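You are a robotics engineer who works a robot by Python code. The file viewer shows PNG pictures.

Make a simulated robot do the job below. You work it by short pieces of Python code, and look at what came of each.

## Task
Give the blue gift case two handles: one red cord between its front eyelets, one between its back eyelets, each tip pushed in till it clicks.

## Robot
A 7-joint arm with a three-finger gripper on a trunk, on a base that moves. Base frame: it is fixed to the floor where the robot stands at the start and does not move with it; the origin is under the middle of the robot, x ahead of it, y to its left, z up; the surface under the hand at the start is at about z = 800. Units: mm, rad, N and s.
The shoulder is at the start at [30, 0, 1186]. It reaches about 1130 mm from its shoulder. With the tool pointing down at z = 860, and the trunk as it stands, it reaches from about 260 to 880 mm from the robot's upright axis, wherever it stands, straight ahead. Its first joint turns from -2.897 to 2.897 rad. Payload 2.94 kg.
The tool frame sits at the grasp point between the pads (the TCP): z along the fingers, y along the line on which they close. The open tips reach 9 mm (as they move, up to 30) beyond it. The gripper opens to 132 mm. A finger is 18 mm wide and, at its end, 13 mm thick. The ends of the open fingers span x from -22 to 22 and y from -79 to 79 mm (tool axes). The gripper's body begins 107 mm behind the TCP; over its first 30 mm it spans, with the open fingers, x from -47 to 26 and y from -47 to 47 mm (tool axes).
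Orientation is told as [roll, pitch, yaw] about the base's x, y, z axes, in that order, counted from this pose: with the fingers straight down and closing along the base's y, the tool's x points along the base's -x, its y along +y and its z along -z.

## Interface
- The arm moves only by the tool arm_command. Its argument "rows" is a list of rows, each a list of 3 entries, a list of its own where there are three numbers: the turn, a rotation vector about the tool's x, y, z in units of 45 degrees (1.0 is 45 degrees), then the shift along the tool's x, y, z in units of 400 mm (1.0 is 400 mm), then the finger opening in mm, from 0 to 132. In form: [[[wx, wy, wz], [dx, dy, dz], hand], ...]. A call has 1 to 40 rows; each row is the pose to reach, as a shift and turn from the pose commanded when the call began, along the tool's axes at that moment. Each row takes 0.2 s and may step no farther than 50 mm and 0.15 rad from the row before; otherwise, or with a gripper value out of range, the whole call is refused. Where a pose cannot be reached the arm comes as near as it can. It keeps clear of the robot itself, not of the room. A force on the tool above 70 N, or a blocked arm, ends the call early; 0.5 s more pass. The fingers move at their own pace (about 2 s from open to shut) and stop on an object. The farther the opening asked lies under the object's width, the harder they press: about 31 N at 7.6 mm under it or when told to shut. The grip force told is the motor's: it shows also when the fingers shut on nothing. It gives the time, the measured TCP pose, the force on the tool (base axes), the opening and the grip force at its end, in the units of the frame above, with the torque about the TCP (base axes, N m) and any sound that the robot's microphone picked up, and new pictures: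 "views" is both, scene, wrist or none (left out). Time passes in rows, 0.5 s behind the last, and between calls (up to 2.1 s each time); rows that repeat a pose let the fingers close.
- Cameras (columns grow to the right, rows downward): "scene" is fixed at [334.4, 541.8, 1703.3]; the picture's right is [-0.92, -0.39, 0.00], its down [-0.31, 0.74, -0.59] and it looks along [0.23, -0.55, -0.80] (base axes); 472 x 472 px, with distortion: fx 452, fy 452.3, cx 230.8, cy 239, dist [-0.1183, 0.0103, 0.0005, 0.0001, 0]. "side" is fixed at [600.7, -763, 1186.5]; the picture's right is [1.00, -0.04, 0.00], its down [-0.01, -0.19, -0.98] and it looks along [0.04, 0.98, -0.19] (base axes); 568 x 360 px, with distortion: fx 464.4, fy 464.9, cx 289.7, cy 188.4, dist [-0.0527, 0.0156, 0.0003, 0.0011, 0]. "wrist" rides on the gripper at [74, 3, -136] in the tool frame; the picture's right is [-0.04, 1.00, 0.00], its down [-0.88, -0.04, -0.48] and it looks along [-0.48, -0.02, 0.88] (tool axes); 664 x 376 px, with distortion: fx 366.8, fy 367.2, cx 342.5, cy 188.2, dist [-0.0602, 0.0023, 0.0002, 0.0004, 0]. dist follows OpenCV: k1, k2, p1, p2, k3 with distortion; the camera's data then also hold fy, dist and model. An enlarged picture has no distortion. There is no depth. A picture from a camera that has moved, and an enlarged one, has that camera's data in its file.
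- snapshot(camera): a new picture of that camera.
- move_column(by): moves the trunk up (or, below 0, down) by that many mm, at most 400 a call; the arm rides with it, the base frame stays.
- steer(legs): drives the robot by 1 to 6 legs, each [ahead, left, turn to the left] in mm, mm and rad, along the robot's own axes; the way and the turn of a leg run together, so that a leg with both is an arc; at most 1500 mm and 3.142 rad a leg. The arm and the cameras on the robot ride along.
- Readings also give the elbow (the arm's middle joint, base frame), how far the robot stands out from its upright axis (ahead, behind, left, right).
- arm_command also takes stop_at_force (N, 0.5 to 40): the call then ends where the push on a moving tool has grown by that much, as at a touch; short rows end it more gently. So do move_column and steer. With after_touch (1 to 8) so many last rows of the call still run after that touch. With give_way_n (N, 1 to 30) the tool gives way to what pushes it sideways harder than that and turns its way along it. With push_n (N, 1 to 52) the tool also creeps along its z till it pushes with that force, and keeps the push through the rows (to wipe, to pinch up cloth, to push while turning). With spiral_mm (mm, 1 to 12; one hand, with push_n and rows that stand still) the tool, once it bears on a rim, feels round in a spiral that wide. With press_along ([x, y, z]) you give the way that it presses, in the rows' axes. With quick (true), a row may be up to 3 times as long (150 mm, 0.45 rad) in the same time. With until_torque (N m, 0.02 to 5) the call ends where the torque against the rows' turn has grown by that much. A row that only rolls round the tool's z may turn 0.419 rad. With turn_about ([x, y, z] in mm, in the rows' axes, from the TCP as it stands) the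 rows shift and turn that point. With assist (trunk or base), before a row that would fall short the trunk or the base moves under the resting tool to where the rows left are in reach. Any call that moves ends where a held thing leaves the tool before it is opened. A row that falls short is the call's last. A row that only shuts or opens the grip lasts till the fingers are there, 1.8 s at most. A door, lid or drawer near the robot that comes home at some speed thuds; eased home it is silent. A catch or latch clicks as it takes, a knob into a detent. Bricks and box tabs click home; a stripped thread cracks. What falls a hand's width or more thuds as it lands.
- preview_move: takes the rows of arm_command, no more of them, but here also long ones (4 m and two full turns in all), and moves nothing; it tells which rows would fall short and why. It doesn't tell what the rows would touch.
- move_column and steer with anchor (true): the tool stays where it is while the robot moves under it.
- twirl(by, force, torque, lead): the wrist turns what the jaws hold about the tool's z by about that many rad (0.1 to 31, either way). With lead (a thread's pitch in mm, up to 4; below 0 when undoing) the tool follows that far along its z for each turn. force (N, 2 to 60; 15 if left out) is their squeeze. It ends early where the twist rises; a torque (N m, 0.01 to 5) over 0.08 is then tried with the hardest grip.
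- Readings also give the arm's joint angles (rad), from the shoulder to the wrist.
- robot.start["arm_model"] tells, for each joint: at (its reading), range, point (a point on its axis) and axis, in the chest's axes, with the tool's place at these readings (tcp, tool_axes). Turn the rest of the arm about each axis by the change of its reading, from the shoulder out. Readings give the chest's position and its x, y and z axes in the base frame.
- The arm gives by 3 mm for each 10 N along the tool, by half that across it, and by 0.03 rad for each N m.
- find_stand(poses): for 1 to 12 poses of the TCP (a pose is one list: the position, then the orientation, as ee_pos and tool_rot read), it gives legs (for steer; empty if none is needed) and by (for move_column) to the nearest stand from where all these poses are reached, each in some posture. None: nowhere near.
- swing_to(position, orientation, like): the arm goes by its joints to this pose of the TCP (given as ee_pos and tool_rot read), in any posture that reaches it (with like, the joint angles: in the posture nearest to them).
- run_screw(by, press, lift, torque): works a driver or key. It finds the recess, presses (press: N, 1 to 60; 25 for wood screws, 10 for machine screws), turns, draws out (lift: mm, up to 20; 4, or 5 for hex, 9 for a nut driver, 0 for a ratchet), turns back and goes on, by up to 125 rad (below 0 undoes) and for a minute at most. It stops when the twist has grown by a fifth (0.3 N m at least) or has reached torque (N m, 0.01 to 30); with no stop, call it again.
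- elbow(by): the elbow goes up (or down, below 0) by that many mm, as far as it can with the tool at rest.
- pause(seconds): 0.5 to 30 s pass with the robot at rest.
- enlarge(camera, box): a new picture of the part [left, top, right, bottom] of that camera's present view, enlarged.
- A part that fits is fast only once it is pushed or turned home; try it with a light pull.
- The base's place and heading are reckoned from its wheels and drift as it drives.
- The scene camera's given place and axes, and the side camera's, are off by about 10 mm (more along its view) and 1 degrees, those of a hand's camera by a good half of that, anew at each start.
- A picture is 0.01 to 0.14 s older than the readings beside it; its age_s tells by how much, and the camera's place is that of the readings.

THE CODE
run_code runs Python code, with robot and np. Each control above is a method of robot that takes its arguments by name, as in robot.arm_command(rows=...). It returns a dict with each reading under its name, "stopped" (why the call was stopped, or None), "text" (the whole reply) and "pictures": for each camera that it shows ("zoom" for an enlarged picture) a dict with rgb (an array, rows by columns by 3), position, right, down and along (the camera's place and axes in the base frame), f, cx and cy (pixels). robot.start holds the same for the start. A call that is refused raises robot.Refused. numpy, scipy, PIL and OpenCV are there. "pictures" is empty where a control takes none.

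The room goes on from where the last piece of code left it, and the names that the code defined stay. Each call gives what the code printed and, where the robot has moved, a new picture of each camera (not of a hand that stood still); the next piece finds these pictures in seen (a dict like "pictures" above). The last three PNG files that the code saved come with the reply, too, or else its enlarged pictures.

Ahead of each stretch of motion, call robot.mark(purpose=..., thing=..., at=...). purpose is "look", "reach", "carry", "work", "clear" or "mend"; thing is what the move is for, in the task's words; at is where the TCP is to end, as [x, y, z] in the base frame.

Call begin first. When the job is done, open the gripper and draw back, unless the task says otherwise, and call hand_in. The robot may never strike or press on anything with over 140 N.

Request:
begin()

```text
The code runs in /workdir/runs/start0.
time_s: 0.0
ee_pos: [485.9, 83.7, 1147.0]
tool_rot: [-0.001, 0.004, 0.0]
contact_force: [0.3, -0.3, -0.8]
wrist_torque: [-0.01, -0.05, 0.04]
width: 132.1
grip_force: 0.1
joint angles: [-0.18, -0.103, 0.44, 1.806, 0.0, 0.997, 0.18]
elbow: [118.9, 18.1, 1606.6]
trunk travel left (down, up): [-250.0, 290.0]
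robot x, y, heading: [-0.2, -1.5, -0.001]
stands out: [542.0, 270.0, 275.0, 270.0]
chest position: [3.9, 1.7, 1187.0]
chest axes: [[1.0, 0.0, -0.0033], [0.0, 1.0, -0.0014], [0.0033, 0.0014, 1.0]]
at 0 s; pictures: scene, wrist, side
```

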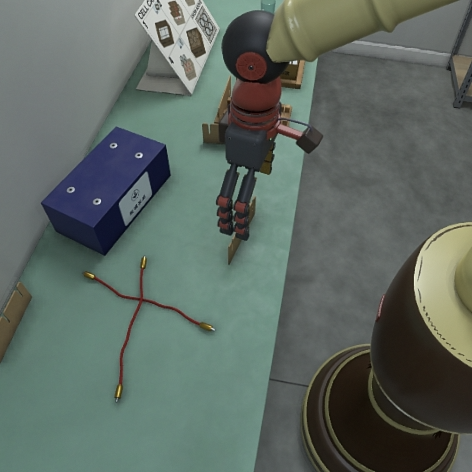

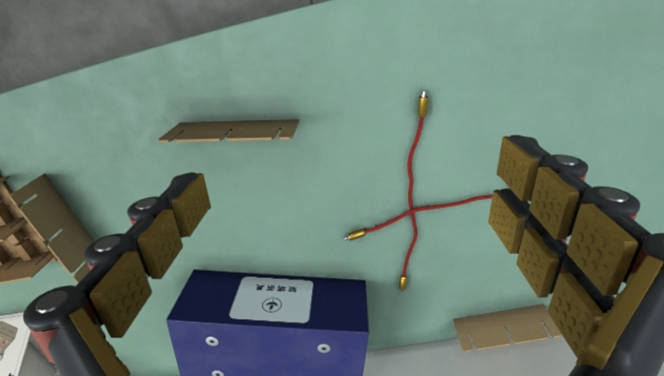

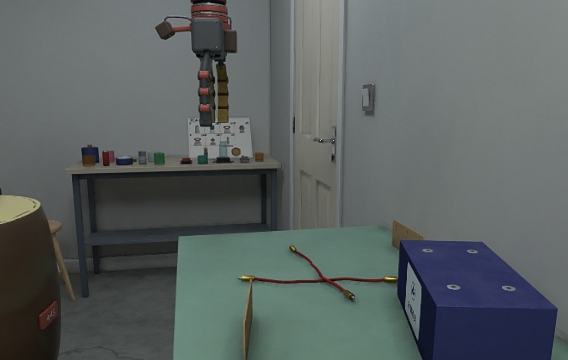

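```python
import json
print(robot.start.keys())
for k,v in robot.start['pictures'].items():
    print(k,{a:b for a,b in v.items() if a!='rgb'})
print(robot.start['arm_model'])
from PIL import Image
def sv(r,name):
    p=r['pictures']
    k='zoom' if 'zoom' in p else list(p)[0]
    Image.fromarray(p[k]['rgb']).save(name); return p[k]
Z={}
Z['s_box']=sv(robot.enlarge(camera='scene',box=[30,115,180,265]),'a.png')
Z['s_cord']=sv(robot.enlarge(camera='scene',box=[70,245,230,405]),'b.png')
Z['d_cord']=sv(robot.enlarge(camera='side',box=[225,215,425,335]),'c.png')
print({a:b for a,b in Z['s_box'].items() if a!='rgb'}, Z['s_box']['rgb'].shape)
```

```text
dict_keys(['stopped', 'text', 'time_s', 'ee_pos', 'tool_rot', 'contact_force', 'wrist_torque', 'width', 'grip_force', 'joint angles', 'elbow', 'trunk travel left (down, up)', 'robot x, y, heading', 'stands out', 'chest position', 'chest axes', 'pictures', 'arm_model'])
scene {'position': array([ 334.4,  541.8, 1703.3]), 'right': array([-0.9224, -0.3863,  0.    ]), 'down': array([-0.3107,  0.7417, -0.5944]), 'along': array([ 0.2296, -0.5483, -0.8042]), 'f': 452.0, 'cx': 230.8, 'cy': 239.0, 'fy': 452.3, 'dist': array([-1.183e-01,  1.030e-02,  5.000e-04,  1.000e-04,  0.000e+00]), 'model': 'radial', 'age_s': 0.045}
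wrist {'position': array([ 412.2,   87.6, 1283.9]), 'right': array([ 4.270e-02,  9.991e-01, -4.000e-04]), 'down': array([ 0.8801, -0.0375,  0.4734]), 'along': array([ 0.4729, -0.0206, -0.8809]), 'f': 366.8, 'cx': 342.5, 'cy': 188.2, 'fy': 367.2, 'dist': array([-0.0602,  0.0023,  0.0002,  0.0004,  0.    ]), 'model': 'radial', 'age_s': 0.032}
side {'position': array([ 600.7, -763. , 1186.5]), 'right': array([ 0.9993, -0.0378,  0.    ]), 'down': array([-0.0074, -0.1943, -0.9809]), 'along': array([ 0.0371,  0.9802, -0.1945]), 'f': 464.4, 'cx': 289.7, 'cy': 188.4, 'fy': 464.9, 'dist': array([-0.0527,  0.0156,  0.0003,  0.0011,  0.    ]), 'model': 'radial', 'age_s': 0.04}
{'at': [-0.17959, -0.1035, 0.43982, 1.80694, 0.00017, 0.99623, 0.17942], 'range': [[-2.86234, 2.86234], [-1.46608, 2.05949], [-0.45379, 1.65806], [0.03491, 2.56563], [-2.86234, 2.86234], [-2.00713, 2.00713], [-3.00197, 3.00197]], 'point': [[26.7, -1.5, -176.8], [26.1, -1.7, 1.2], [2.7, -6.2, 223.5], [113.2, 13.7, 421.2], [244.7, 37.6, 385.1], [477.4, 80.0, 233.9], [477.8, 80.2, 163.9]], 'axis': [[0.0033, 0.0014, -1.0], [-0.1786, 0.9839, 0.0008], [-0.1786, 0.9839, 0.0008], [-0.1786, 0.9839, 0.0008], [0.8289, 0.151, -0.5386], [-0.1786, 0.9839, 0.0009], [0.0055, 0.0019, -1.0]], 'slides': [False, False, False, False, False, False, False], 'tcp': [478.9, 80.5, -34.1], 'tool_axes': [[-1.0, -0.0001, -0.0055], [-0.0001, 1.0, 0.0019], [0.0055, 0.0019, -1.0]]}
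{'position': array([ 334.4,  541.8, 1703.3]), 'right': array([-0.9224, -0.3863,  0.    ]), 'down': array([-0.3107,  0.7417, -0.5944]), 'along': array([ 0.2296, -0.5483, -0.8042]), 'f': 1358.6, 'cx': 624.9, 'cy': 388.9, 'age_s': 0.045} (472, 472, 3)
at 0 s; pictures: a.png, b.png, c.png
```

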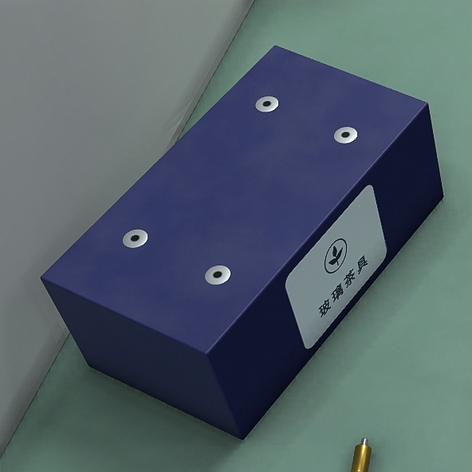

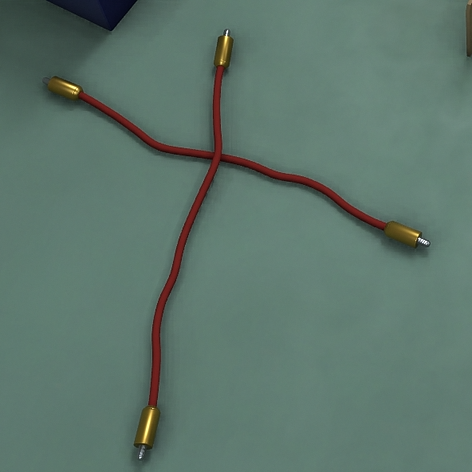

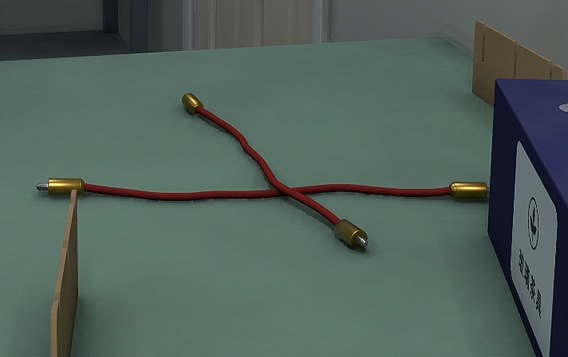

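```python
Z['w_box']=sv(robot.enlarge(camera='wrist',box=[160,256,380,376]),'a.png')
Z['w_cord']=sv(robot.enlarge(camera='wrist',box=[320,80,540,300]),'b.png')
Z['d_box']=sv(robot.enlarge(camera='side',box=[385,225,568,360]),'c.png')
for k in Z: print(k,Z[k]['rgb'].shape,Z[k]['f'],Z[k]['cx'],Z[k]['cy'])
```

```text
s_box (472, 472, 3) 1358.6 624.9 388.9
s_cord (472, 472, 3) 1290.4 474.1 -17.2
d_cord (357, 568, 3) 1309.1 183.5 -67.0
w_box (377, 664, 3) 1074.1 552.3 -195.1
w_cord (377, 664, 3) 614.0 181.6 185.2
d_box (357, 568, 3) 1198.3 -205.8 -94.6
at 0 s; pictures: a.png, b.png, c.png
```

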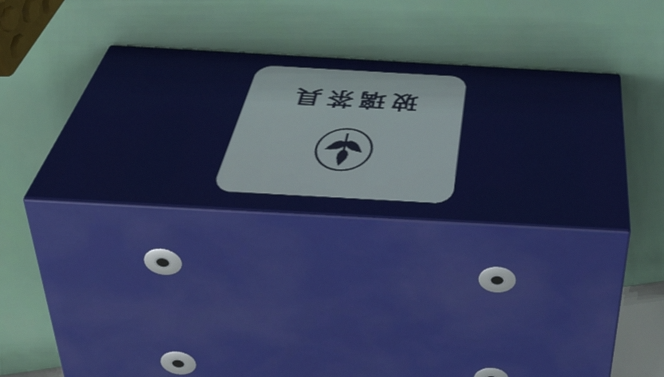

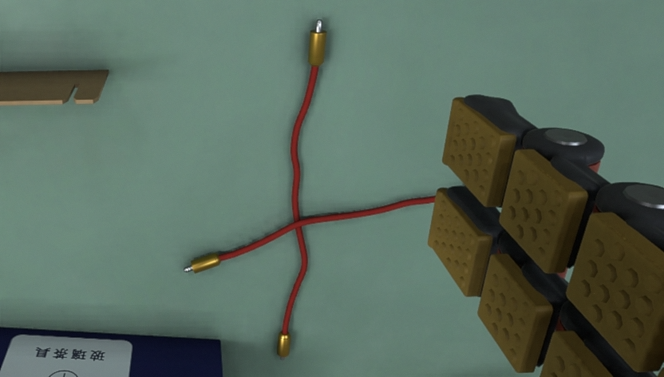

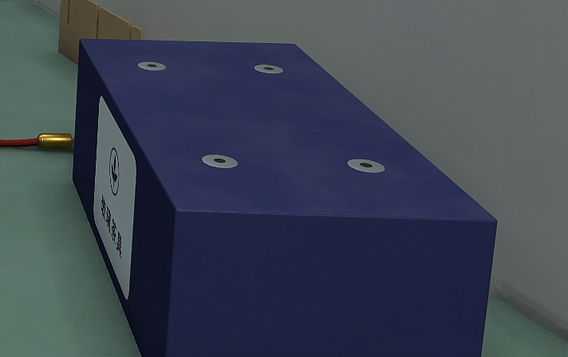

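```python
import cv2
from scipy.spatial.transform import Rotation as Rot
def ray(p,u,v):
    if 'dist' in p and p['dist'] is not None:
        K=np.array([[p['f'],0,p['cx']],[0,p.get('fy',p['f']),p['cy']],[0,0,1.]])
        x,y=cv2.undistortPoints(np.array([[[u,v]]],float),K,np.array(p['dist'],float))[0,0]
    else:
        x=(u-p['cx'])/p['f']; y=(v-p['cy'])/p['f']
    d=np.array(p['along'])+x*np.array(p['right'])+y*np.array(p['down'])
    return np.array(p['position'],float), d/np.linalg.norm(d)
def proj(p,X):
    d=np.array(X,float)-p['position']
    x=d@p['right']/(d@p['along']); y=d@p['down']/(d@p['along'])
    if 'dist' in p and p['dist'] is not None:
        k1,k2,p1,p2,k3=p['dist']; r2=x*x+y*y; s=1+k1*r2+k2*r2*r2+k3*r2**3
        x,y=x*s+2*p1*x*y+p2*(r2+2*x*x), y*s+p1*(r2+2*y*y)+2*p2*x*y
    return np.array([p['cx']+p['f']*x,p['cy']+p.get('fy',p['f'])*y])
def tri(obs):
    A=np.zeros((3,3));b=np.zeros(3);R=[ray(*o) for o in obs]
    for o,d in R:
        M=np.eye(3)-np.outer(d,d);A+=M;b+=M@o
    X=np.linalg.solve(A,b)
    return X,[round(float(np.linalg.norm(np.cross(X-o,d))),1) for o,d in R]
def onz(p,u,v,z):
    o,d=ray(p,u,v); return o+d*(z-o[2])/d[2]
np.set_printoptions(precision=1,suppress=True)
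P={
'FL':[(Z['s_box'],217.5,274.5),(Z['w_box'],497,280),(Z['d_box'],152,65.7)],
'FR':[(Z['s_box'],345.3,135),(Z['w_box'],162.7,262),(Z['d_box'],219.5,161)],
'BL':[(Z['s_box'],134.7,238.3),(Z['d_box'],269,69)],
'BR':[(Z['s_box'],266.7,104),(Z['w_box'],178,363),(Z['d_box'],365.5,165.5)],
'cFL':[(Z['s_box'],207,353),(Z['w_box'],629.5,231),(Z['d_box'],79,39.5)],
'cFR':[(Z['s_box'],428,103),(Z['w_box'],24,200),(Z['d_box'],176,211)],
'cBL':[(Z['s_box'],41,277),(Z['d_box'],296,43.5)],
'cBR':[(Z['s_box'],275,45),(Z['d_box'],497,221)],
'bFL':[(Z['s_box'],244,439),(Z['w_box'],620,74),(Z['d_box'],72.5,180)],
'bFR':[(Z['s_box'],443.5,198),(Z['w_box'],110,45)],
'A1pin':[(Z['s_cord'],227,30),(Z['w_cord'],184.5,270.5),(Z['d_cord'],365,246)],
'A1sl':[(Z['s_cord'],223.5,51),(Z['w_cord'],205,263),(Z['d_cord'],349,234)],
'A2sl':[(Z['s_cord'],147,427),(Z['d_cord'],192,104)],
'B1pin':[(Z['s_cord'],430,243),(Z['w_cord'],319,19),(Z['d_cord'],36,186.5)],
'B1sl':[(Z['s_cord'],403,235),(Z['w_cord'],317,48),(Z['d_cord'],66,186)],
'B2sl':[(Z['s_cord'],65,88),(Z['w_cord'],284,344),(Z['d_cord'],469,191)],
'X':[(Z['s_cord'],218,157),(Z['w_cord'],298,222),(Z['d_cord'],284,190)],
}
for k,o in P.items(): print(k,*tri(o))
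```

```text
FL [884.9  33.2 915.7] [7.3, 5.8, 4.5]
FR [ 868.  -136.2  916.3] [9.7, 6.9, 4.4]
BL [965.1  20.4 915.5] [4.9, 4.9]
BR [ 948.2 -144.3  916.1] [9.4, 6.0, 4.8]
cFL [851.3 100.6 914.7] [7.2, 6.4, 5.1]
cFR [ 822.4 -196.4  915.6] [11.0, 8.0, 4.9]
cBL [1010.7   80.2  913.7] [3.8, 3.8]
cBR [ 980.6 -216.7  918.3] [7.2, 7.2]
bFL [851.1 100.1 801.7] [7.9, 8.4, 5.5]
bFR [ 812.3 -184.5  820.1] [9.2, 9.2]
A1pin [758.2  66.7 808.8] [8.3, 8.6, 5.7]
A1sl [750.4  86.3 809. ] [8.3, 8.7, 5.8]
A2sl [651.6 368.  804.4] [0.4, 0.4]
B1pin [525.4 177.8 810.6] [7.8, 9.6, 5.7]
B1sl [547.6 178.6 809.8] [7.1, 8.9, 5.2]
B2sl [854.  165.1 807. ] [6.8, 8.2, 5.8]
X [711.  172.3 805.5] [7.2, 8.6, 4.4]
at 0 s; pictures: none, as the robot has not moved
```

```python
Z['d_hand']=sv(robot.enlarge(camera='side',box=[120,10,310,130]),'a.png')
Z['w_B1']=sv(robot.enlarge(camera='wrist',box=[375,80,475,136]),'b.png')
Z['d_B1']=sv(robot.enlarge(camera='side',box=[215,255,295,305]),'c.png')
for k in ['d_hand','w_B1','d_B1']: print(k,Z[k]['rgb'].shape,Z[k]['f'],Z[k]['cx'],Z[k]['cy'])
```

```text
d_hand (357, 568, 3) 1353.9 505.4 527.5
w_B1 (377, 664, 3) 2394.6 -212.4 716.4
d_B1 (357, 568, 3) 3282.0 530.6 -470.5
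at 0 s; pictures: a.png, b.png, c.png
```

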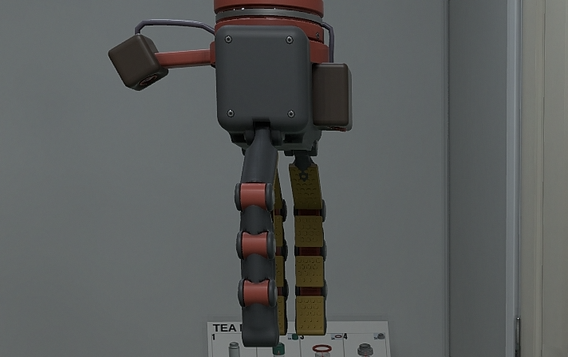

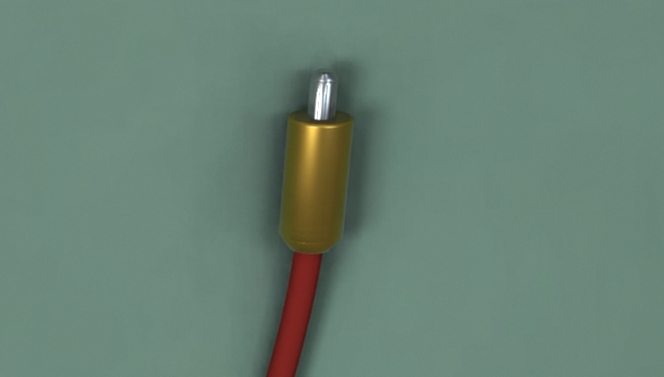

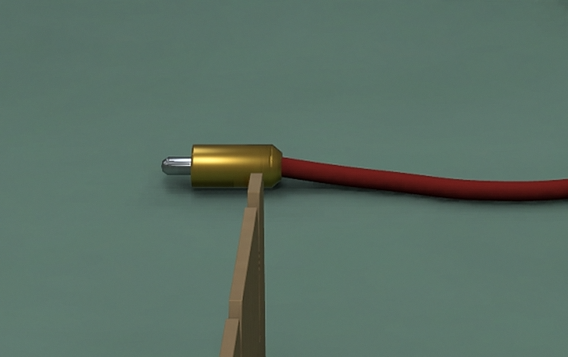

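```python
Z['d_fing']=sv(robot.enlarge(camera='side',box=[165,65,265,128]),'a.png')
Z['s_hand']=sv(robot.enlarge(camera='scene',box=[195,100,335,240]),'b.png')
Z['w_A1']=sv(robot.enlarge(camera='wrist',box=[320,205,420,261]),'c.png')
```

```text
at 0 s; pictures: a.png, b.png, c.png
```

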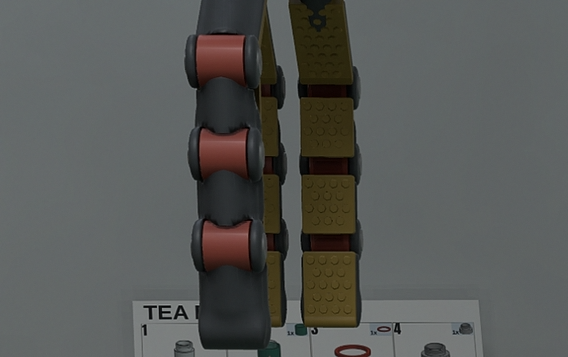

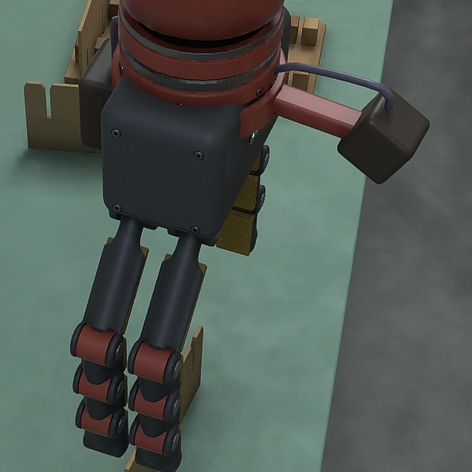

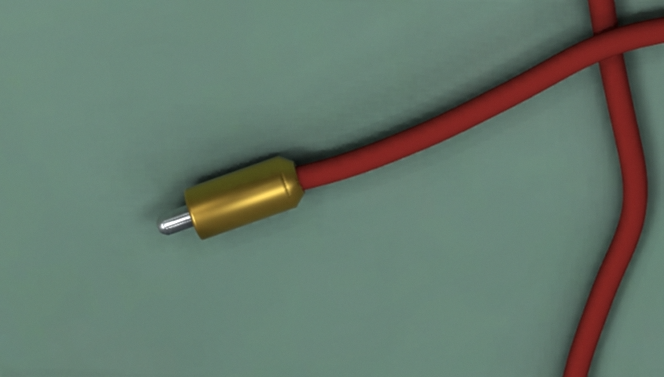

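```python
Z['s_far']=sv(robot.enlarge(camera='scene',box=[120,0,330,210]),'a.png')
Z['s_div']=sv(robot.enlarge(camera='scene',box=[190,180,290,280]),'b.png')
Z['w_div']=sv(robot.enlarge(camera='wrist',box=[0,100,320,281]),'c.png')
```

```text
at 0 s; pictures: a.png, b.png, c.png
```

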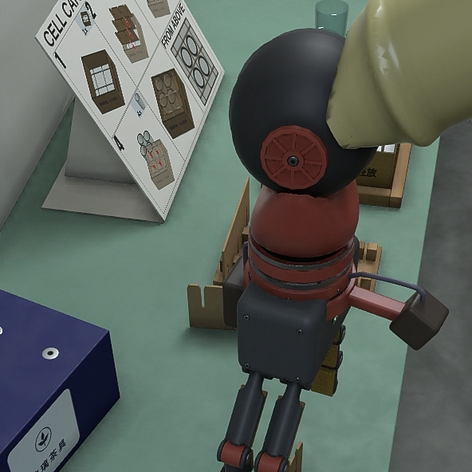

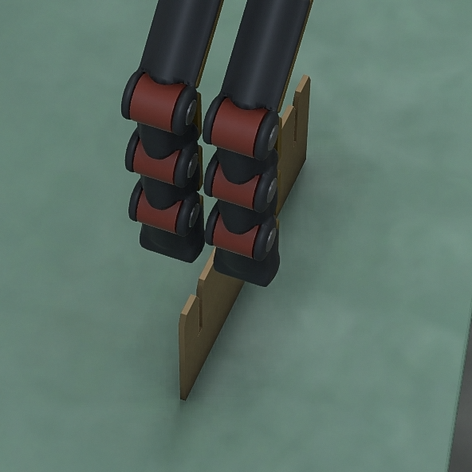

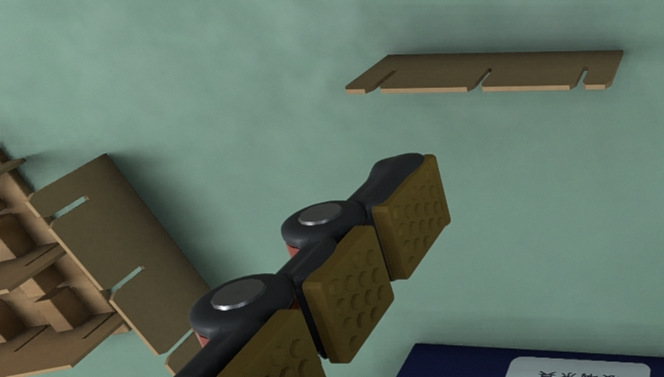

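```python
Z['s_div2']=sv(robot.enlarge(camera='scene',box=[0,260,120,380]),'a.png')
Z['d_all']=sv(robot.enlarge(camera='side',box=[165,200,445,360]),'b.png')
Z['w_div2']=sv(robot.enlarge(camera='wrist',box=[350,256,580,376]),'c.png')
```

```text
at 0 s; pictures: a.png, b.png, c.png
```

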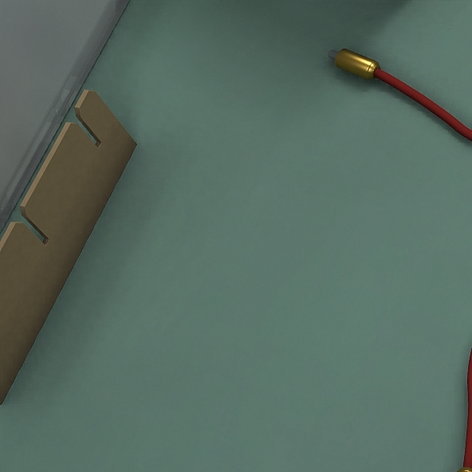

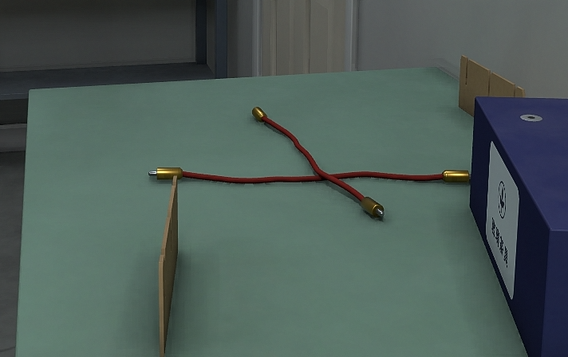

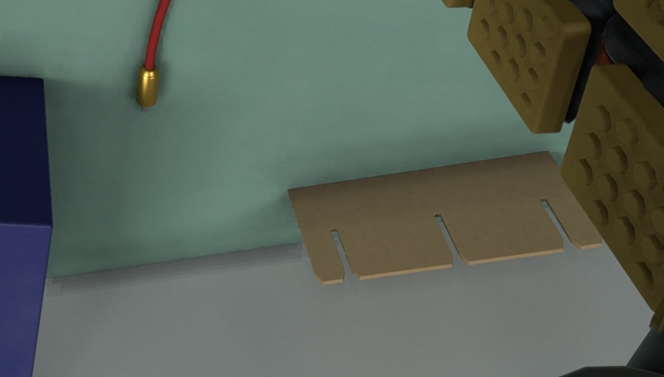

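```python
from scipy.optimize import least_squares
R0=np.diag([-1.,1,-1])
def Rtool(rpy): return Rot.from_euler('xyz',rpy).as_matrix()@R0
def rpy_of(R): return Rot.from_matrix(R@R0.T).as_euler('xyz')
for k,p in Z.items(): p['cam']={'s':'scene','w':'wrist','d':'side'}[k[0]]
CAL={'scene':np.zeros(6),'side':np.zeros(6),'wrist':np.zeros(6)}
def corr(p,c=None):
    c=CAL[p['cam']] if c is None else c
    M=np.array([p['right'],p['down'],p['along']],float).T
    U,_,Vt=np.linalg.svd(M);M=U@Vt
    q={k:v for k,v in p.items() if k!='rgb'}
    q['position']=np.array(p['position'])+M@c[:3]
    M2=M@Rot.from_rotvec(c[3:]).as_matrix()
    q['right'],q['down'],q['along']=M2.T
    return q
P2={k:v for k,v in P.items() if k not in('bFR',)}
P2['d1a']=[(Z['s_div'],184,399),(Z['w_div'],623,51)]
P2['d2a']=[(Z['s_div2'],137,144),(Z['w_div2'],288,189)]
P2['d2top']=[(Z['s_div2'],90,91),(Z['w_div2'],323,283),(Z['d_all'],521,91)][:2]
P2['d3a']=[(Z['s_far'],190,326),(Z['w_div'],105,154)][:0]
del P2['d3a']
names=list(P2)
def res(x):
    c={'scene':x[0:6],'side':x[6:12],'wrist':x[12:18]}
    X=dict(zip(names,x[18:].reshape(-1,3)));r=[]
    for k in names:
        for p,u,v in P2[k]:
            w=1/(1.0 if k in('FL','FR','BL','BR') else 2.5)
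            r+=list((proj(corr(p,c[p['cam']]),X[k])-[u,v])*w)
    for k,s in(('scene',1),('side',1),('wrist',.55)):
        r+=list(c[k][:3]/(np.array([6,6,10])*s))+list(c[k][3:]/(0.011*s))
    top=[X[k][2] for k in('FL','FR','BL','BR','cFL','cFR','cBL','cBR')]
    r+=list((top-np.mean(top))/1.)
    tb=[X[k][2]-6.6 for k in('A1sl','A2sl','B1sl','B2sl')]+[X[k][2] for k in('bFL','d1a','d2a')]
    r+=list((tb-np.mean(tb))/1.); r.append((np.mean(tb)-800)/5)
    return np.array(r)
x0=np.r_[np.zeros(18),np.concatenate([tri(P2[k])[0] for k in names])]
s=least_squares(res,x0,x_scale=np.r_[np.tile([1,1,1,.001,.001,.001],3),np.ones(len(x0)-18)])
print(s.cost)
CAL={'scene':s.x[0:6],'side':s.x[6:12],'wrist':s.x[12:18]}
for k,c in CAL.items(): print(k,c[:3],np.degrees(c[3:]).round(2).tolist())
W=dict(zip(names,s.x[18:].reshape(-1,3)))
for k in names: print(k,W[k])
def oz(k,u,v,z=800): return onz(corr(Z[k]),u,v,z)
print('div1',oz('w_div',623,51),oz('w_div',388,55),tri([(corr(Z['s_div']),305,75),(corr(Z['w_div']),347,91)]))
print('div2',oz('w_div2',549,152))
print('wall',oz('w_div2',52,278),oz('w_div2',298,243),oz('s_div2',130,0),oz('s_box',267,0),oz('d_box',497,286))
print('div3',oz('s_far',190,326),oz('w_div',105,154))
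print('sheet',oz('s_far',163,222),oz('s_far',42,207),oz('s_far',222,75))
print('edge',oz('d_all',29,90),oz('d_all',17,355),oz('s_div',470,300),oz('s_far',440,130))
```

```text
8.223476791597143
scene [-0.9  0.4 -0.4] [-0.87, -0.08, 0.96]
side [-0.   2.   2.2] [0.39, 0.0, -0.16]
wrist [-0.3  0.1 -1.8] [0.16, -0.33, -0.44]
FL [883.7  37.3 915. ]
FR [ 865.7 -131.9  915.1]
BL [963.9  28.9 914.7]
BR [ 945.7 -140.4  915.1]
cFL [850.3 105.  914.5]
cFR [ 819.9 -191.5  914.4]
cBL [1009.5   87.9  914.5]
cBR [ 978.2 -209.1  914.5]
bFL [851.1 105.4 800.2]
A1pin [757.7  72.  806.8]
A1sl [750.1  91.7 806.8]
A2sl [652.8 381.9 806.7]
B1pin [525.2 184.8 807. ]
B1sl [547.5 185.5 806.6]
B2sl [853.8 170.1 806.5]
X [711.3 178.3 803.5]
d1a [562.3  17.4 800.1]
d2a [953.6 268.5 800.2]
d2top [951.4 271.1 873.8]
div1 [562.2  17.3 800. ] [ 559.1 -149.8  800. ] (array([ 559.8, -146.1,  872.4]), [0.7, 0.7])
div2 [925.2 435.2 800. ]
wall [1039.   110.6  800. ] [1007.4  281.5  800. ] [1024.3  181.   800. ] [1115.4 -375.7  800. ] [1080.2  -67.4  800. ]
div3 [ 791.3 -346.3  800. ] [ 628.9 -386.5  800. ]
sheet [ 921.2 -538.4  800. ] [1108.7 -505.   800. ] [ 998.3 -947.4  800. ]
edge [331.6 521.7 800. ] [ 454.  -142.8  800. ] [447.4 -93.4 800. ] [ 600.2 -920.1  800. ]
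at 0 s; pictures: none, as the robot has not moved
```

```python
AM=robot.start['arm_model']
Q0=np.array(AM['at']);RG=np.array(AM['range']);PT=np.array(AM['point']);AX=np.array(AM['axis']);AX/=np.linalg.norm(AX,axis=1)[:,None]
CH0=np.array(robot.start['chest position']);CA=np.array(robot.start['chest axes']).T
T0=np.array(AM['tool_axes']).T;U,_,Vt=np.linalg.svd(T0);T0=U@Vt
def fk(q,ch=CH0,full=False):
    R=np.eye(3);t=np.zeros(3);pts=[];axs=[]
    for i in range(7):
        pts.append(CA@(R@PT[i]+t)+ch);axs.append(CA@R@AX[i])
        Ri=Rot.from_rotvec(AX[i]*(q[i]-Q0[i])).as_matrix()
        t=R@(PT[i]-Ri@PT[i])+t;R=R@Ri
    p=CA@(R@np.array(AM['tcp'])+t)+ch;Rr=CA@R@T0
    return (p,Rr,np.array(pts),np.array(axs)) if full else (p,Rr)
def ik(p,R,q,ch=CH0,it=60):
    q=np.array(q,float)
    for _ in range(it):
        pp,RR,pts,axs=fk(q,ch,True)
        e=np.r_[(p-pp)/300,Rot.from_matrix(R@RR.T).as_rotvec()]
        if np.linalg.norm(e)<1e-4: break
        J=np.vstack([np.cross(axs,pp-pts).T/300,axs.T])
        for _2 in range(3):
            dq=J.T@np.linalg.solve(J@J.T+1e-3*np.eye(6),e)
            bad=((q+dq>RG[:,1])&(q>=RG[:,1]-1e-6))|((q+dq<RG[:,0])&(q<=RG[:,0]+1e-6))
            if not bad.any(): break
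            J[:,bad]=0
        dq*=min(1,0.3/np.abs(dq).max())
        q=np.clip(q+dq,RG[:,0],RG[:,1])
    return q,np.linalg.norm(e)
print(fk(Q0)[0])
def Rpose(head,pitch,roll=0):
    # yaw 'head', tool z raised by 'pitch' from straight down toward the heading; roll about tool z
    return Rot.from_euler('z',head,degrees=True).as_matrix()@Rot.from_euler('y',-pitch,degrees=True).as_matrix()@R0@Rot.from_euler('z',roll,degrees=True).as_matrix()
from scipy.spatial.transform import Slerp
def simpath(poses,q,ch=CH0,n=25,verbose=True):
    for (p0,Ra),(p1,Rb) in zip(poses[:-1],poses[1:]):
        sl=Slerp([0,1],Rot.from_matrix([Ra,Rb]));me=0;mj=0
        for t in np.linspace(0,1,n+1)[1:]:
            q2,e=ik(np.array(p0)*(1-t)+np.array(p1)*t,sl(t).as_matrix(),q,ch);me=max(me,e);mj=max(mj,np.abs(q2-q).max());q=q2
        if verbose: print(np.array(p1),np.degrees(q).round(0),'err %.3f step %.0f'%(me,np.degrees(mj)),'elbow',fk(q,ch,True)[2][3])
    return q
def ins(E,head,phi=4,up=0,roll=0):
    R=Rpose(head,90-phi,roll); return (W[E]+[0,0,26+up]-R[:,2]*21,R)
S=(np.array(robot.start['ee_pos']),R0)
print('camera down')
q=simpath([S,([750,92,830],Rpose(112,0)),([770,0,1000],Rpose(80,40)),ins('FR',45,up=40),ins('FR',45),([720,-100,1050],Rpose(60,50)),([760,0,830],Rpose(-60,0)),([780,60,1000],Rpose(-45,40)),ins('FL',-40,up=40)],Q0)
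print('reach')
for p,R in [([750,92,830],Rpose(112,0)),([854,170,830],Rpose(0,0)),([900,170,830],Rpose(0,0)),([930,190,830],Rpose(0,0))]:
    print(robot.find_stand(poses=[list(p)+list(rpy_of(R))])['text'])
```

```text
[ 482.7   82.2 1151.2]
camera down
[750  92 830] [  -7.   50.   24.   59.    0.   46. -105.] err 0.000 step 5 elbow [ 424.8   50.3 1352.3]
[ 770    0 1000] [  13.   42.   22.   61.   45.   65. -117.] err 0.000 step 2 elbow [ 390.3  -86.2 1412.4]
[ 850.9 -146.7  982.5] [  28.   57.   29.   53.  100.   76. -140.] err 0.000 step 2 elbow [ 394.8 -193.9 1285.4]
[ 850.9 -146.7  942.5] [  28.   62.   29.   50.  101.   76. -141.] err 0.000 step 0 elbow [ 400.9 -197.1 1252.5]
[ 720 -100 1050] [  25.   29.   28.   76.   61.   61. -123.] err 0.000 step 2 elbow [ 317.2 -135.9 1471.3]
[760   0 830] [-0. 61.  2. 73.  0. 44. 60.] err 0.000 step 13 elbow [ 442.1   -0.1 1364.5]
[ 780   60 1000] [-16.  41.   7.  88. -62.  40. 109.] err 0.000 step 3 elbow [ 356.4   94.4 1476.2]
[867.6  50.7 982.5] [ -19.   58.   17.   73. -115.   71.  151.] err 0.000 step 3 elbow [ 421.7  137.8 1327.9]
reach
legs: [[75.0, 0.0, 0.0]]
by: 0.0
legs: [[150.0, 75.0, 0.0]]
by: 0.0
legs: [[225.0, 0.0, 0.0]]
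by: 0.0
legs: [[225.0, 0.0, 0.0]]
by: 0.0
at 0 s; pictures: scene, wrist, side
```

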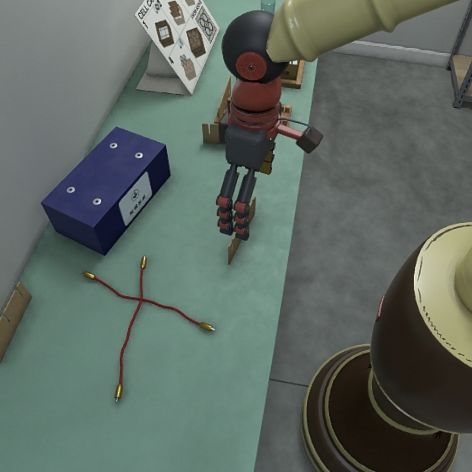

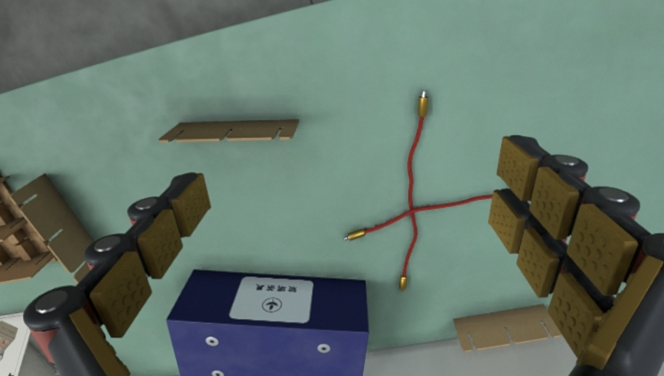

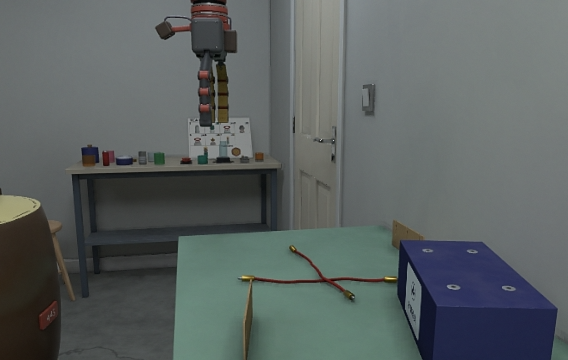

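```python
def Rpick(alpha,phi=3): return Rpose(alpha,phi)          # pin along tool -x, heading alpha
def Rins(psi,phi=3): return Rpose(psi,90-phi,180)         # pin (tool -x) straight down
def Rmid(alpha,t,phi=3): return Rpose(alpha,phi-90*t)     # pin heading alpha, lowered by 90*t degrees
print(np.allclose(Rmid(125,1),Rins(-55)))
def tcp_ins(E,psi,up=0):
    R=Rins(psi); return W[E]+[0,0,26.5+up]-R[:,2]*21
ch=CH0+[120,0,0]
S=(np.array(robot.start['ee_pos'])+[120,0,0],R0)
seq=[S,([655,370,830],Rpick(102)),([700,300,930],Rmid(108,.25)),([800,150,1000],Rmid(118,.7)),(tcp_ins('FL',-55,20),Rins(-55)),(tcp_ins('FL',-55),Rins(-55)),
 ([800,130,1030],Rmid(110,.6)),([750,100,1000],Rmid(20,0)),([745,105,830],Rpick(-68)),([750,20,950],Rmid(-100,.25)),([800,-100,1000],Rmid(-135,.7)),(tcp_ins('FR',25,20),Rins(25)),
 ([740,-130,1030],Rmid(-130,.5)),([660,30,1030],Rmid(-20,0)),([600,130,1000],Rmid(90,0)),([560,185,830],Rpick(179)),([700,190,950],Rmid(150,.25)),([850,140,1030],Rmid(125,.7)),(tcp_ins('BL',-68,20),Rins(-68)),
 ([880,130,1050],Rmid(100,.5)),([850,165,950],Rmid(60,0)),([850,165,830],Rpick(60)),([880,100,1030],Rmid(0,0)),([900,-20,1050],Rmid(-70,.2)),([910,-110,1030],Rmid(-115,.6)),(tcp_ins('BR',45,20),Rins(45))]
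q=simpath(seq,Q0,ch,n=12)
# cord length
def poly(k,pts,z=803): 
    X=np.array([oz(k,u,v,z) for u,v in pts]); return np.linalg.norm(np.diff(X,axis=0),axis=1).sum()
print(poly('s_cord',[(80,95),(110,112),(135,130),(160,147),(185,152),(218,157),(250,165),(280,176),(305,180),(330,194),(355,212),(386,228)]),
      poly('s_cord',[(221,67),(217,100),(218,150),(211,175),(196,205),(182,240),(174,277),(162,300),(156,335),(157,370),(153,406)]))
Z['s_A2']=sv(robot.enlarge(camera='scene',box=[80,350,160,430]),'a.png')
Z['d_A2']=sv(robot.enlarge(camera='side',box=[255,225,345,282]),'b.png')
Z['s_A2']['cam']='scene';Z['d_A2']['cam']='side'
```

```text
True
[655 370 830] [-35.  35.  34.  76.   5.  34. -71.] err 0.000 step 7 elbow [ 437.5  201.6 1413.4]
[700 300 930] [-36.  32.  29.  75. -23.  53. -56.] err 0.000 step 3 elbow [ 417.8  197.3 1451.2]
[ 800  150 1000] [-33.  35.  32.  73. -66.  71. -43.] err 0.000 step 4 elbow [ 442.   191.5 1422.9]
[871.6  54.4 962.6] [-26.  48.  36.  66. -97.  83. -29.] err 0.000 step 3 elbow [ 504.2  170.5 1316.9]
[871.6  54.4 942.6] [-26.  51.  36.  65. -97.  83. -28.] err 0.000 step 0 elbow [ 508.7  172.7 1300.3]
[ 800  130 1030] [-29.  32.  28.  73. -55.  70. -50.] err 0.000 step 4 elbow [ 441.7  164.1 1451. ]
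[ 750  100 1000] [ -9.  16.  34.  82.   1.  45. -11.] err 0.000 step 5 elbow [ 407.5   41.7 1514.2]
[745 105 830] [-11.  30.  40.  76.  -5.  33.  84.] err 0.000 step 8 elbow [ 480.5   66.1 1417.3]
[750  20 950] [ 7. 19. 38. 81. 29. 44. 72.] err 0.000 step 3 elbow [ 432.2  -32.9 1484.5]
[ 800 -100 1000] [29. 16. 51. 78. 84. 57. 41.] err 0.000 step 5 elbow [ 400.1 -136.  1450.4]
[ 846.7 -140.7  962.7] [ 29.  27.  63.  67. 123.  74.  18.] err 0.000 step 4 elbow [ 434.8 -159.2 1343.4]
[ 740 -130 1030] [29. 10. 43. 86. 59. 50. 58.] err 0.000 step 6 elbow [ 359.9 -118.3 1511.5]
[ 660   30 1030] [-4. -2. 43. 93. -2. 44. 25.] err 0.000 step 6 elbow [ 320.7   11.9 1553.1]
[ 600  130 1000] [-14.  -5.  46.  97.   4.  41. -79.] err 0.000 step 9 elbow [ 306.3   40.2 1550.8]
[560 185 830] [ -24.   10.   57.   90.    3.   26. -158.] err 0.000 step 7 elbow [ 387.5  103.3 1459.2]
[700 190 950] [-26.   4.  56.  80. -30.  33. -99.] err 0.000 step 5 elbow [ 353.7  101.  1489. ]
[ 850  140 1030] [-30.  22.  56.  51. -69.  68. -56.] err 0.000 step 6 elbow [ 420.3  157.3 1397.1]
[956.1  48.3 962.3] [-23.  65.  39.  23. -87.  89. -53.] err 0.000 step 5 elbow [ 528.3  158.8 1190.8]
[ 880  130 1050] [-24.  38.  41.  33. -41.  82. -65.] err 0.000 step 4 elbow [ 484.5  146.7 1366.7]
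[850 165 950] [-12.  27.  53.  39.   3.  59. -49.] err 0.000 step 4 elbow [ 471.5   70.9 1383.4]
[850 165 830] [-12.  37.  55.  35.   3.  50. -49.] err 0.000 step 1 elbow [ 498.5   76.8 1316.1]
[ 880  100 1030] [-8. 26. 48. 37. -0. 65.  8.] err 0.000 step 5 elbow [ 470.6   44.7 1410.5]
[ 900  -20 1050] [ 6. 40. 36. 30. 14. 82. 61.] err 0.000 step 5 elbow [ 516.9  -40.5 1376.8]
[ 910 -110 1030] [24. 35. 47. 37. 55. 71. 67.] err 0.000 step 4 elbow [ 473.9 -144.1 1363.1]
[ 930.9 -155.2  962.7] [30. 47. 57. 32. 99. 78. 43.] err 0.000 step 4 elbow [ 469.2 -185.9 1246.5]
283.5564818545116 281.84684853326127
at 0 s; pictures: a.png, b.png
```

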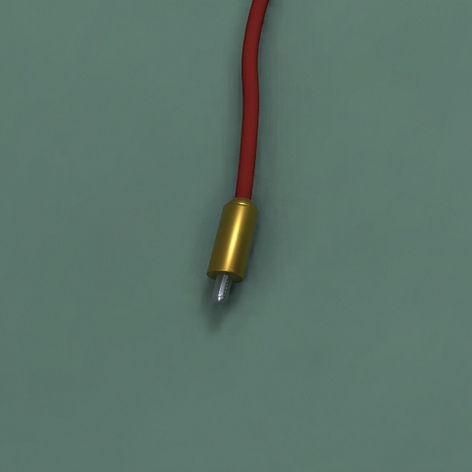

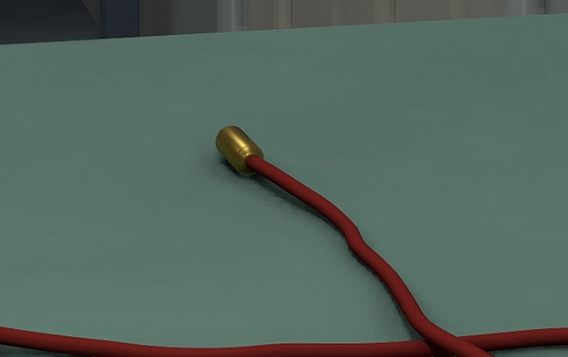

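```python
from scipy.interpolate import CubicSpline, PchipInterpolator
a=oz('s_A2',225,273,806.6);b=oz('s_A2',243,203,806.6);c=oz('s_A2',220,301,806.6)
print(a,b,c,np.degrees(np.arctan2(*(c-b)[1::-1])),np.linalg.norm(a-b),np.linalg.norm(c-a))
ST={'r':robot.start};LOG=[]
def cur():
    r=ST['r'];return np.array(r['ee_pos'],float),Rtool(r['tool_rot'])
def upd(r,show=True):
    ST['r']=r;LOG.append({k:v for k,v in r.items() if k!='pictures'})
    if show:
        print({k:r.get(k) for k in('stopped','time_s','ee_pos','tool_rot','contact_force','wrist_torque','width','grip_force')},'q',np.degrees(r['joint angles']).round(0))
        ex=[l for l in r['text'].split('\n') if not any(l.startswith(k) for k in('time_s','ee_pos','tool_rot','contact_force','wrist_torque','width','grip_force','joint angles','elbow','trunk','robot x','stands','chest'))]
        if ex: print(ex)
    return r
def torows(poses,ref=None):
    p0,Ra=ref or cur()
    return [[(Rot.from_matrix(Ra.T@R).as_rotvec()/(np.pi/4)).tolist(),(Ra.T@(np.array(p)-p0)/400).tolist(),float(w)] for p,R,w in poses]
def path(wps,w0,vmax=35,amax=0.115,nmin=4):
    # wps: list of (p,R,width) after the present pose; smooth curve, eased timing
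    p0,Ra=cur();Ps=np.array([p0]+[w[0] for w in wps],float);Rs=[Ra]+[w[1] for w in wps];Ws=[w0]+[w[2] for w in wps]
    Q=Rot.from_matrix(Rs).as_quat()
    for i in range(1,len(Q)):
        if Q[i]@Q[i-1]<0:Q[i]*=-1
    d=[max(np.linalg.norm(Ps[i+1]-Ps[i])/vmax,Rot.from_matrix(Rs[i].T@Rs[i+1]).magnitude()/amax,1e-3) for i in range(len(wps))]
    s=np.r_[0,np.cumsum(d)]
    fp=PchipInterpolator(s,Ps);fq=CubicSpline(s,Q,bc_type='natural');fw=PchipInterpolator(s,Ws)
    n=max(nmin,int(np.ceil(s[-1]))+3)
    while True:
        v=np.minimum(1,np.minimum(np.arange(1,n+1)/3.,np.arange(n,0,-1)/4.));t=np.cumsum(v)/v.sum()*s[-1]
        out=[(fp(x),Rot.from_quat(fq(x)).as_matrix(),float(np.clip(fw(x),0,132))) for x in t]
        pp=[(p0,Ra,0)]+out
        if all(np.linalg.norm(a[0]-b[0])<47 and Rot.from_matrix(a[1].T@b[1]).magnitude()<0.143 for a,b in zip(pp[:-1],pp[1:])): return out
        n+=1
def go(poses,views='none',**kw):
    return upd(robot.arm_command(rows=torows(poses),views=views,**kw))
def prev(poses): print(len(poses),robot.preview_move(rows=torows(poses))['text'])
al=np.degrees(np.arctan2(*(c-b)[1::-1]))
Rg=Rpick(al);TZ=21.0;FX=26.5
tg=a+Rg[:,0]*FX-Rg[:,2]*TZ
print(tg)
robot.mark(purpose='reach',thing='tip of the upper red cord',at=tg.tolist())
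r=upd(robot.steer(legs=[[120,0,0]]));print(r['robot x, y, heading'])
pl=path([(tg+[-10,-50,170],Rpick(al*.75),50),(tg+[0,0,50],Rg,36)],132)
prev(pl)
```

```text
[649.7 393.1 806.6] [656.3 369.2 806.6] [646.3 402.2 806.6] 106.78970792500482 24.802483496426504 9.645733514269807
[657.6 366.7 826.2]
{'stopped': None, 'time_s': 2.0, 'ee_pos': [606.4, 85.2, 1146.8], 'tool_rot': [-0.003, 0.003, 0.003], 'contact_force': [0.1, -0.9, -0.3], 'wrist_torque': [-0.03, -0.01, 0.02], 'width': 132.1, 'grip_force': 0.2} q [-10.  -6.  25. 103.   0.  57.  10.]
[121.1, -1.8, 0.006]
20 every row is in reach
at 2 s; pictures: scene, wrist, side
```

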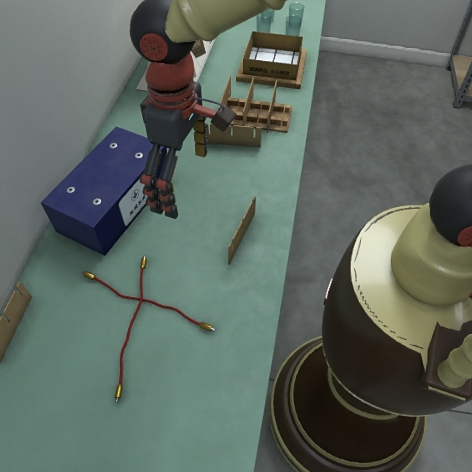

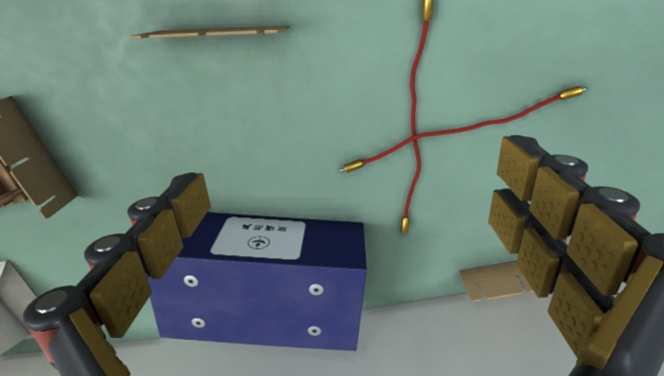

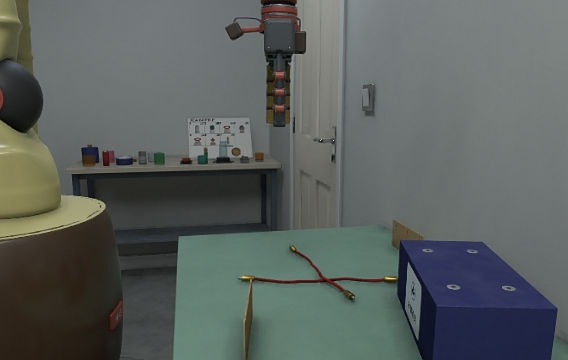

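```python
def zoom(key,cam,box,fn=None):
    r=robot.enlarge(camera=cam,box=[int(round(x)) for x in box]);p=r['pictures']['zoom'];p['cam']=cam;p['tcp']=cur();Z[key]=p
    if fn: Image.fromarray(p['rgb']).save(fn)
    return p
zoom('w2_box','wrist',[140,215,385,354],'a.png')
zoom('w2_cord','wrist',[330,50,600,240],'b.png')
zoom('d2_hand','side',[190,10,380,130],'c.png')
r=go(pl)
```

```text
{'stopped': None, 'time_s': 7.5, 'ee_pos': [656.0, 365.9, 878.4], 'tool_rot': [0.001, -0.052, 1.865], 'contact_force': [0.2, 0.6, -0.5], 'wrist_torque': [0.0, -0.01, -0.02], 'width': 36.8, 'grip_force': 0.1} q [-34.  29.  33.  80.   5.  37. -76.]
["joints allow a turn about the tool's z of: [4.189, -1.571]"]
at 7 s; pictures: scene, wrist, side, a.png, b.png, c.png
```

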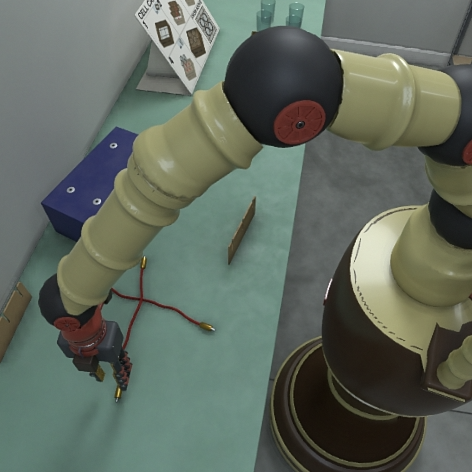

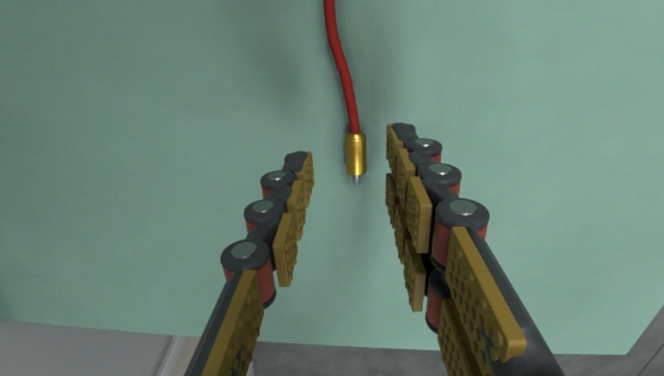

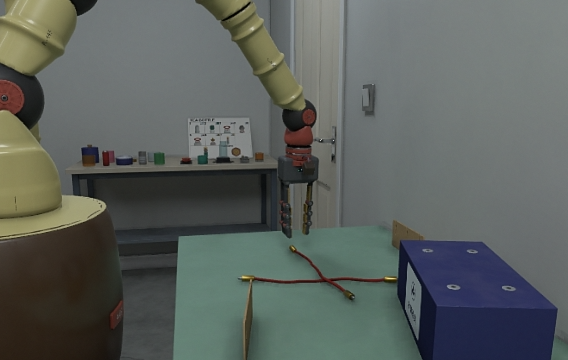

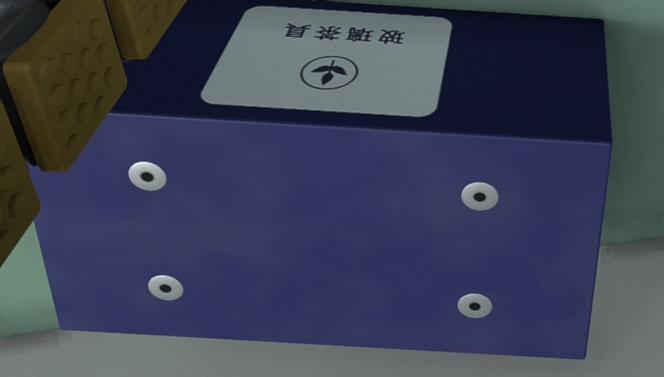

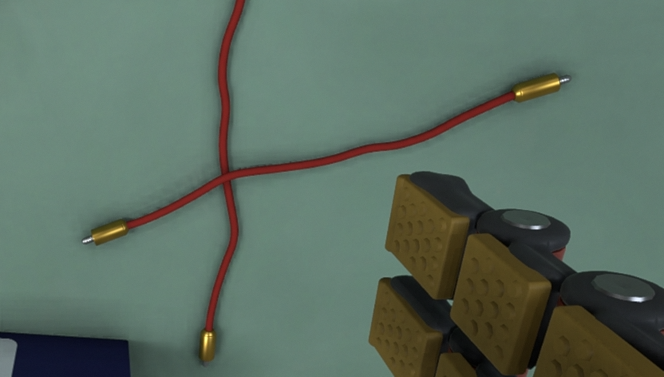

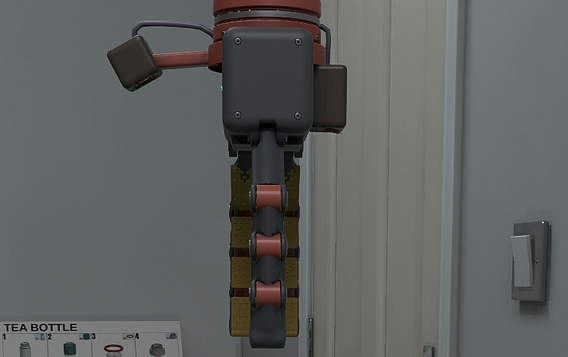

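```python
zoom('w3','wrist',[260,110,450,218],'a.png')
zoom('d3','side',[250,200,345,260],'b.png')
zoom('s3','scene',[70,335,150,415],'c.png')
p,R=cur()
for k in('w3','d3','s3'):
    q=corr(Z[k]);print(k,'face',proj(q,a),'rear',proj(q,b),'pin',proj(q,c))
    print('  tips',[proj(q,p+R@np.array(t)) for t in([22,18.4,30],[4,18.4,30],[-4,18.4,30],[-22,18.4,30],[9,-18.4,30],[-9,-18.4,30])])
```

```text
w3 face [281.7 204.9] rear [278.9  78.1] pin [286.9 250.4]
  tips [array([412.3,  26.8]), array([411.6, 149.9]), array([411.3, 201. ]), array([410.7, 308.7]), array([150.4, 125.9]), array([161.5, 239.9])]
d3 face [248.4 283.4] rear [266.2 300.8] pin [240. 277.]
  tips [array([241. , 228.8]), array([227. , 214.8]), array([220.9, 208.7]), array([207.6, 195.2]), array([313.1, 210.7]), array([298.4, 197.2])]
s3 face [280.3 359.2] rear [298.5 288.8] pin [275.3 387.4]
  tips [array([344.5, 189.6]), array([332.3, 239.7]), array([326.8, 262.4]), array([314.2, 314.4]), array([231.6, 216.7]), array([217.9, 267.5])]
at 7 s; pictures: a.png, b.png, c.png
```

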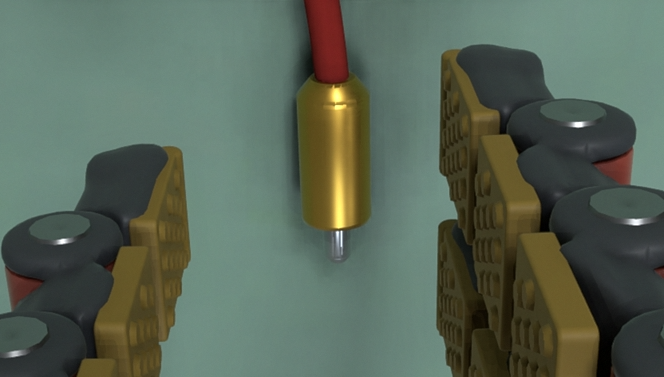

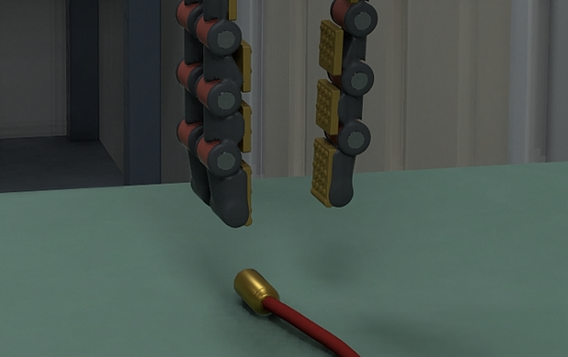

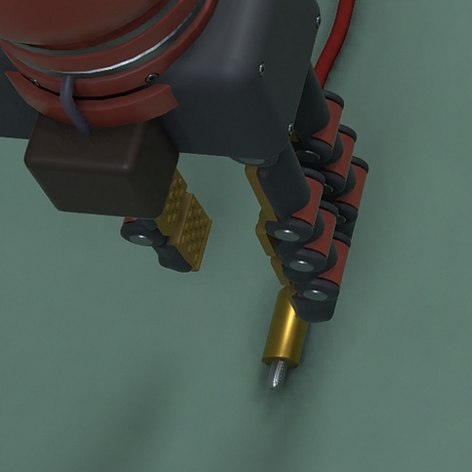

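```python
zoom('w3r','wrist',[335,115,446,178],'a.png')
zoom('w3l','wrist',[265,135,376,198],'b.png')
zoom('w3r2','wrist',[335,160,446,223],'c.png')
```

```text
at 7 s; pictures: a.png, b.png, c.png
```

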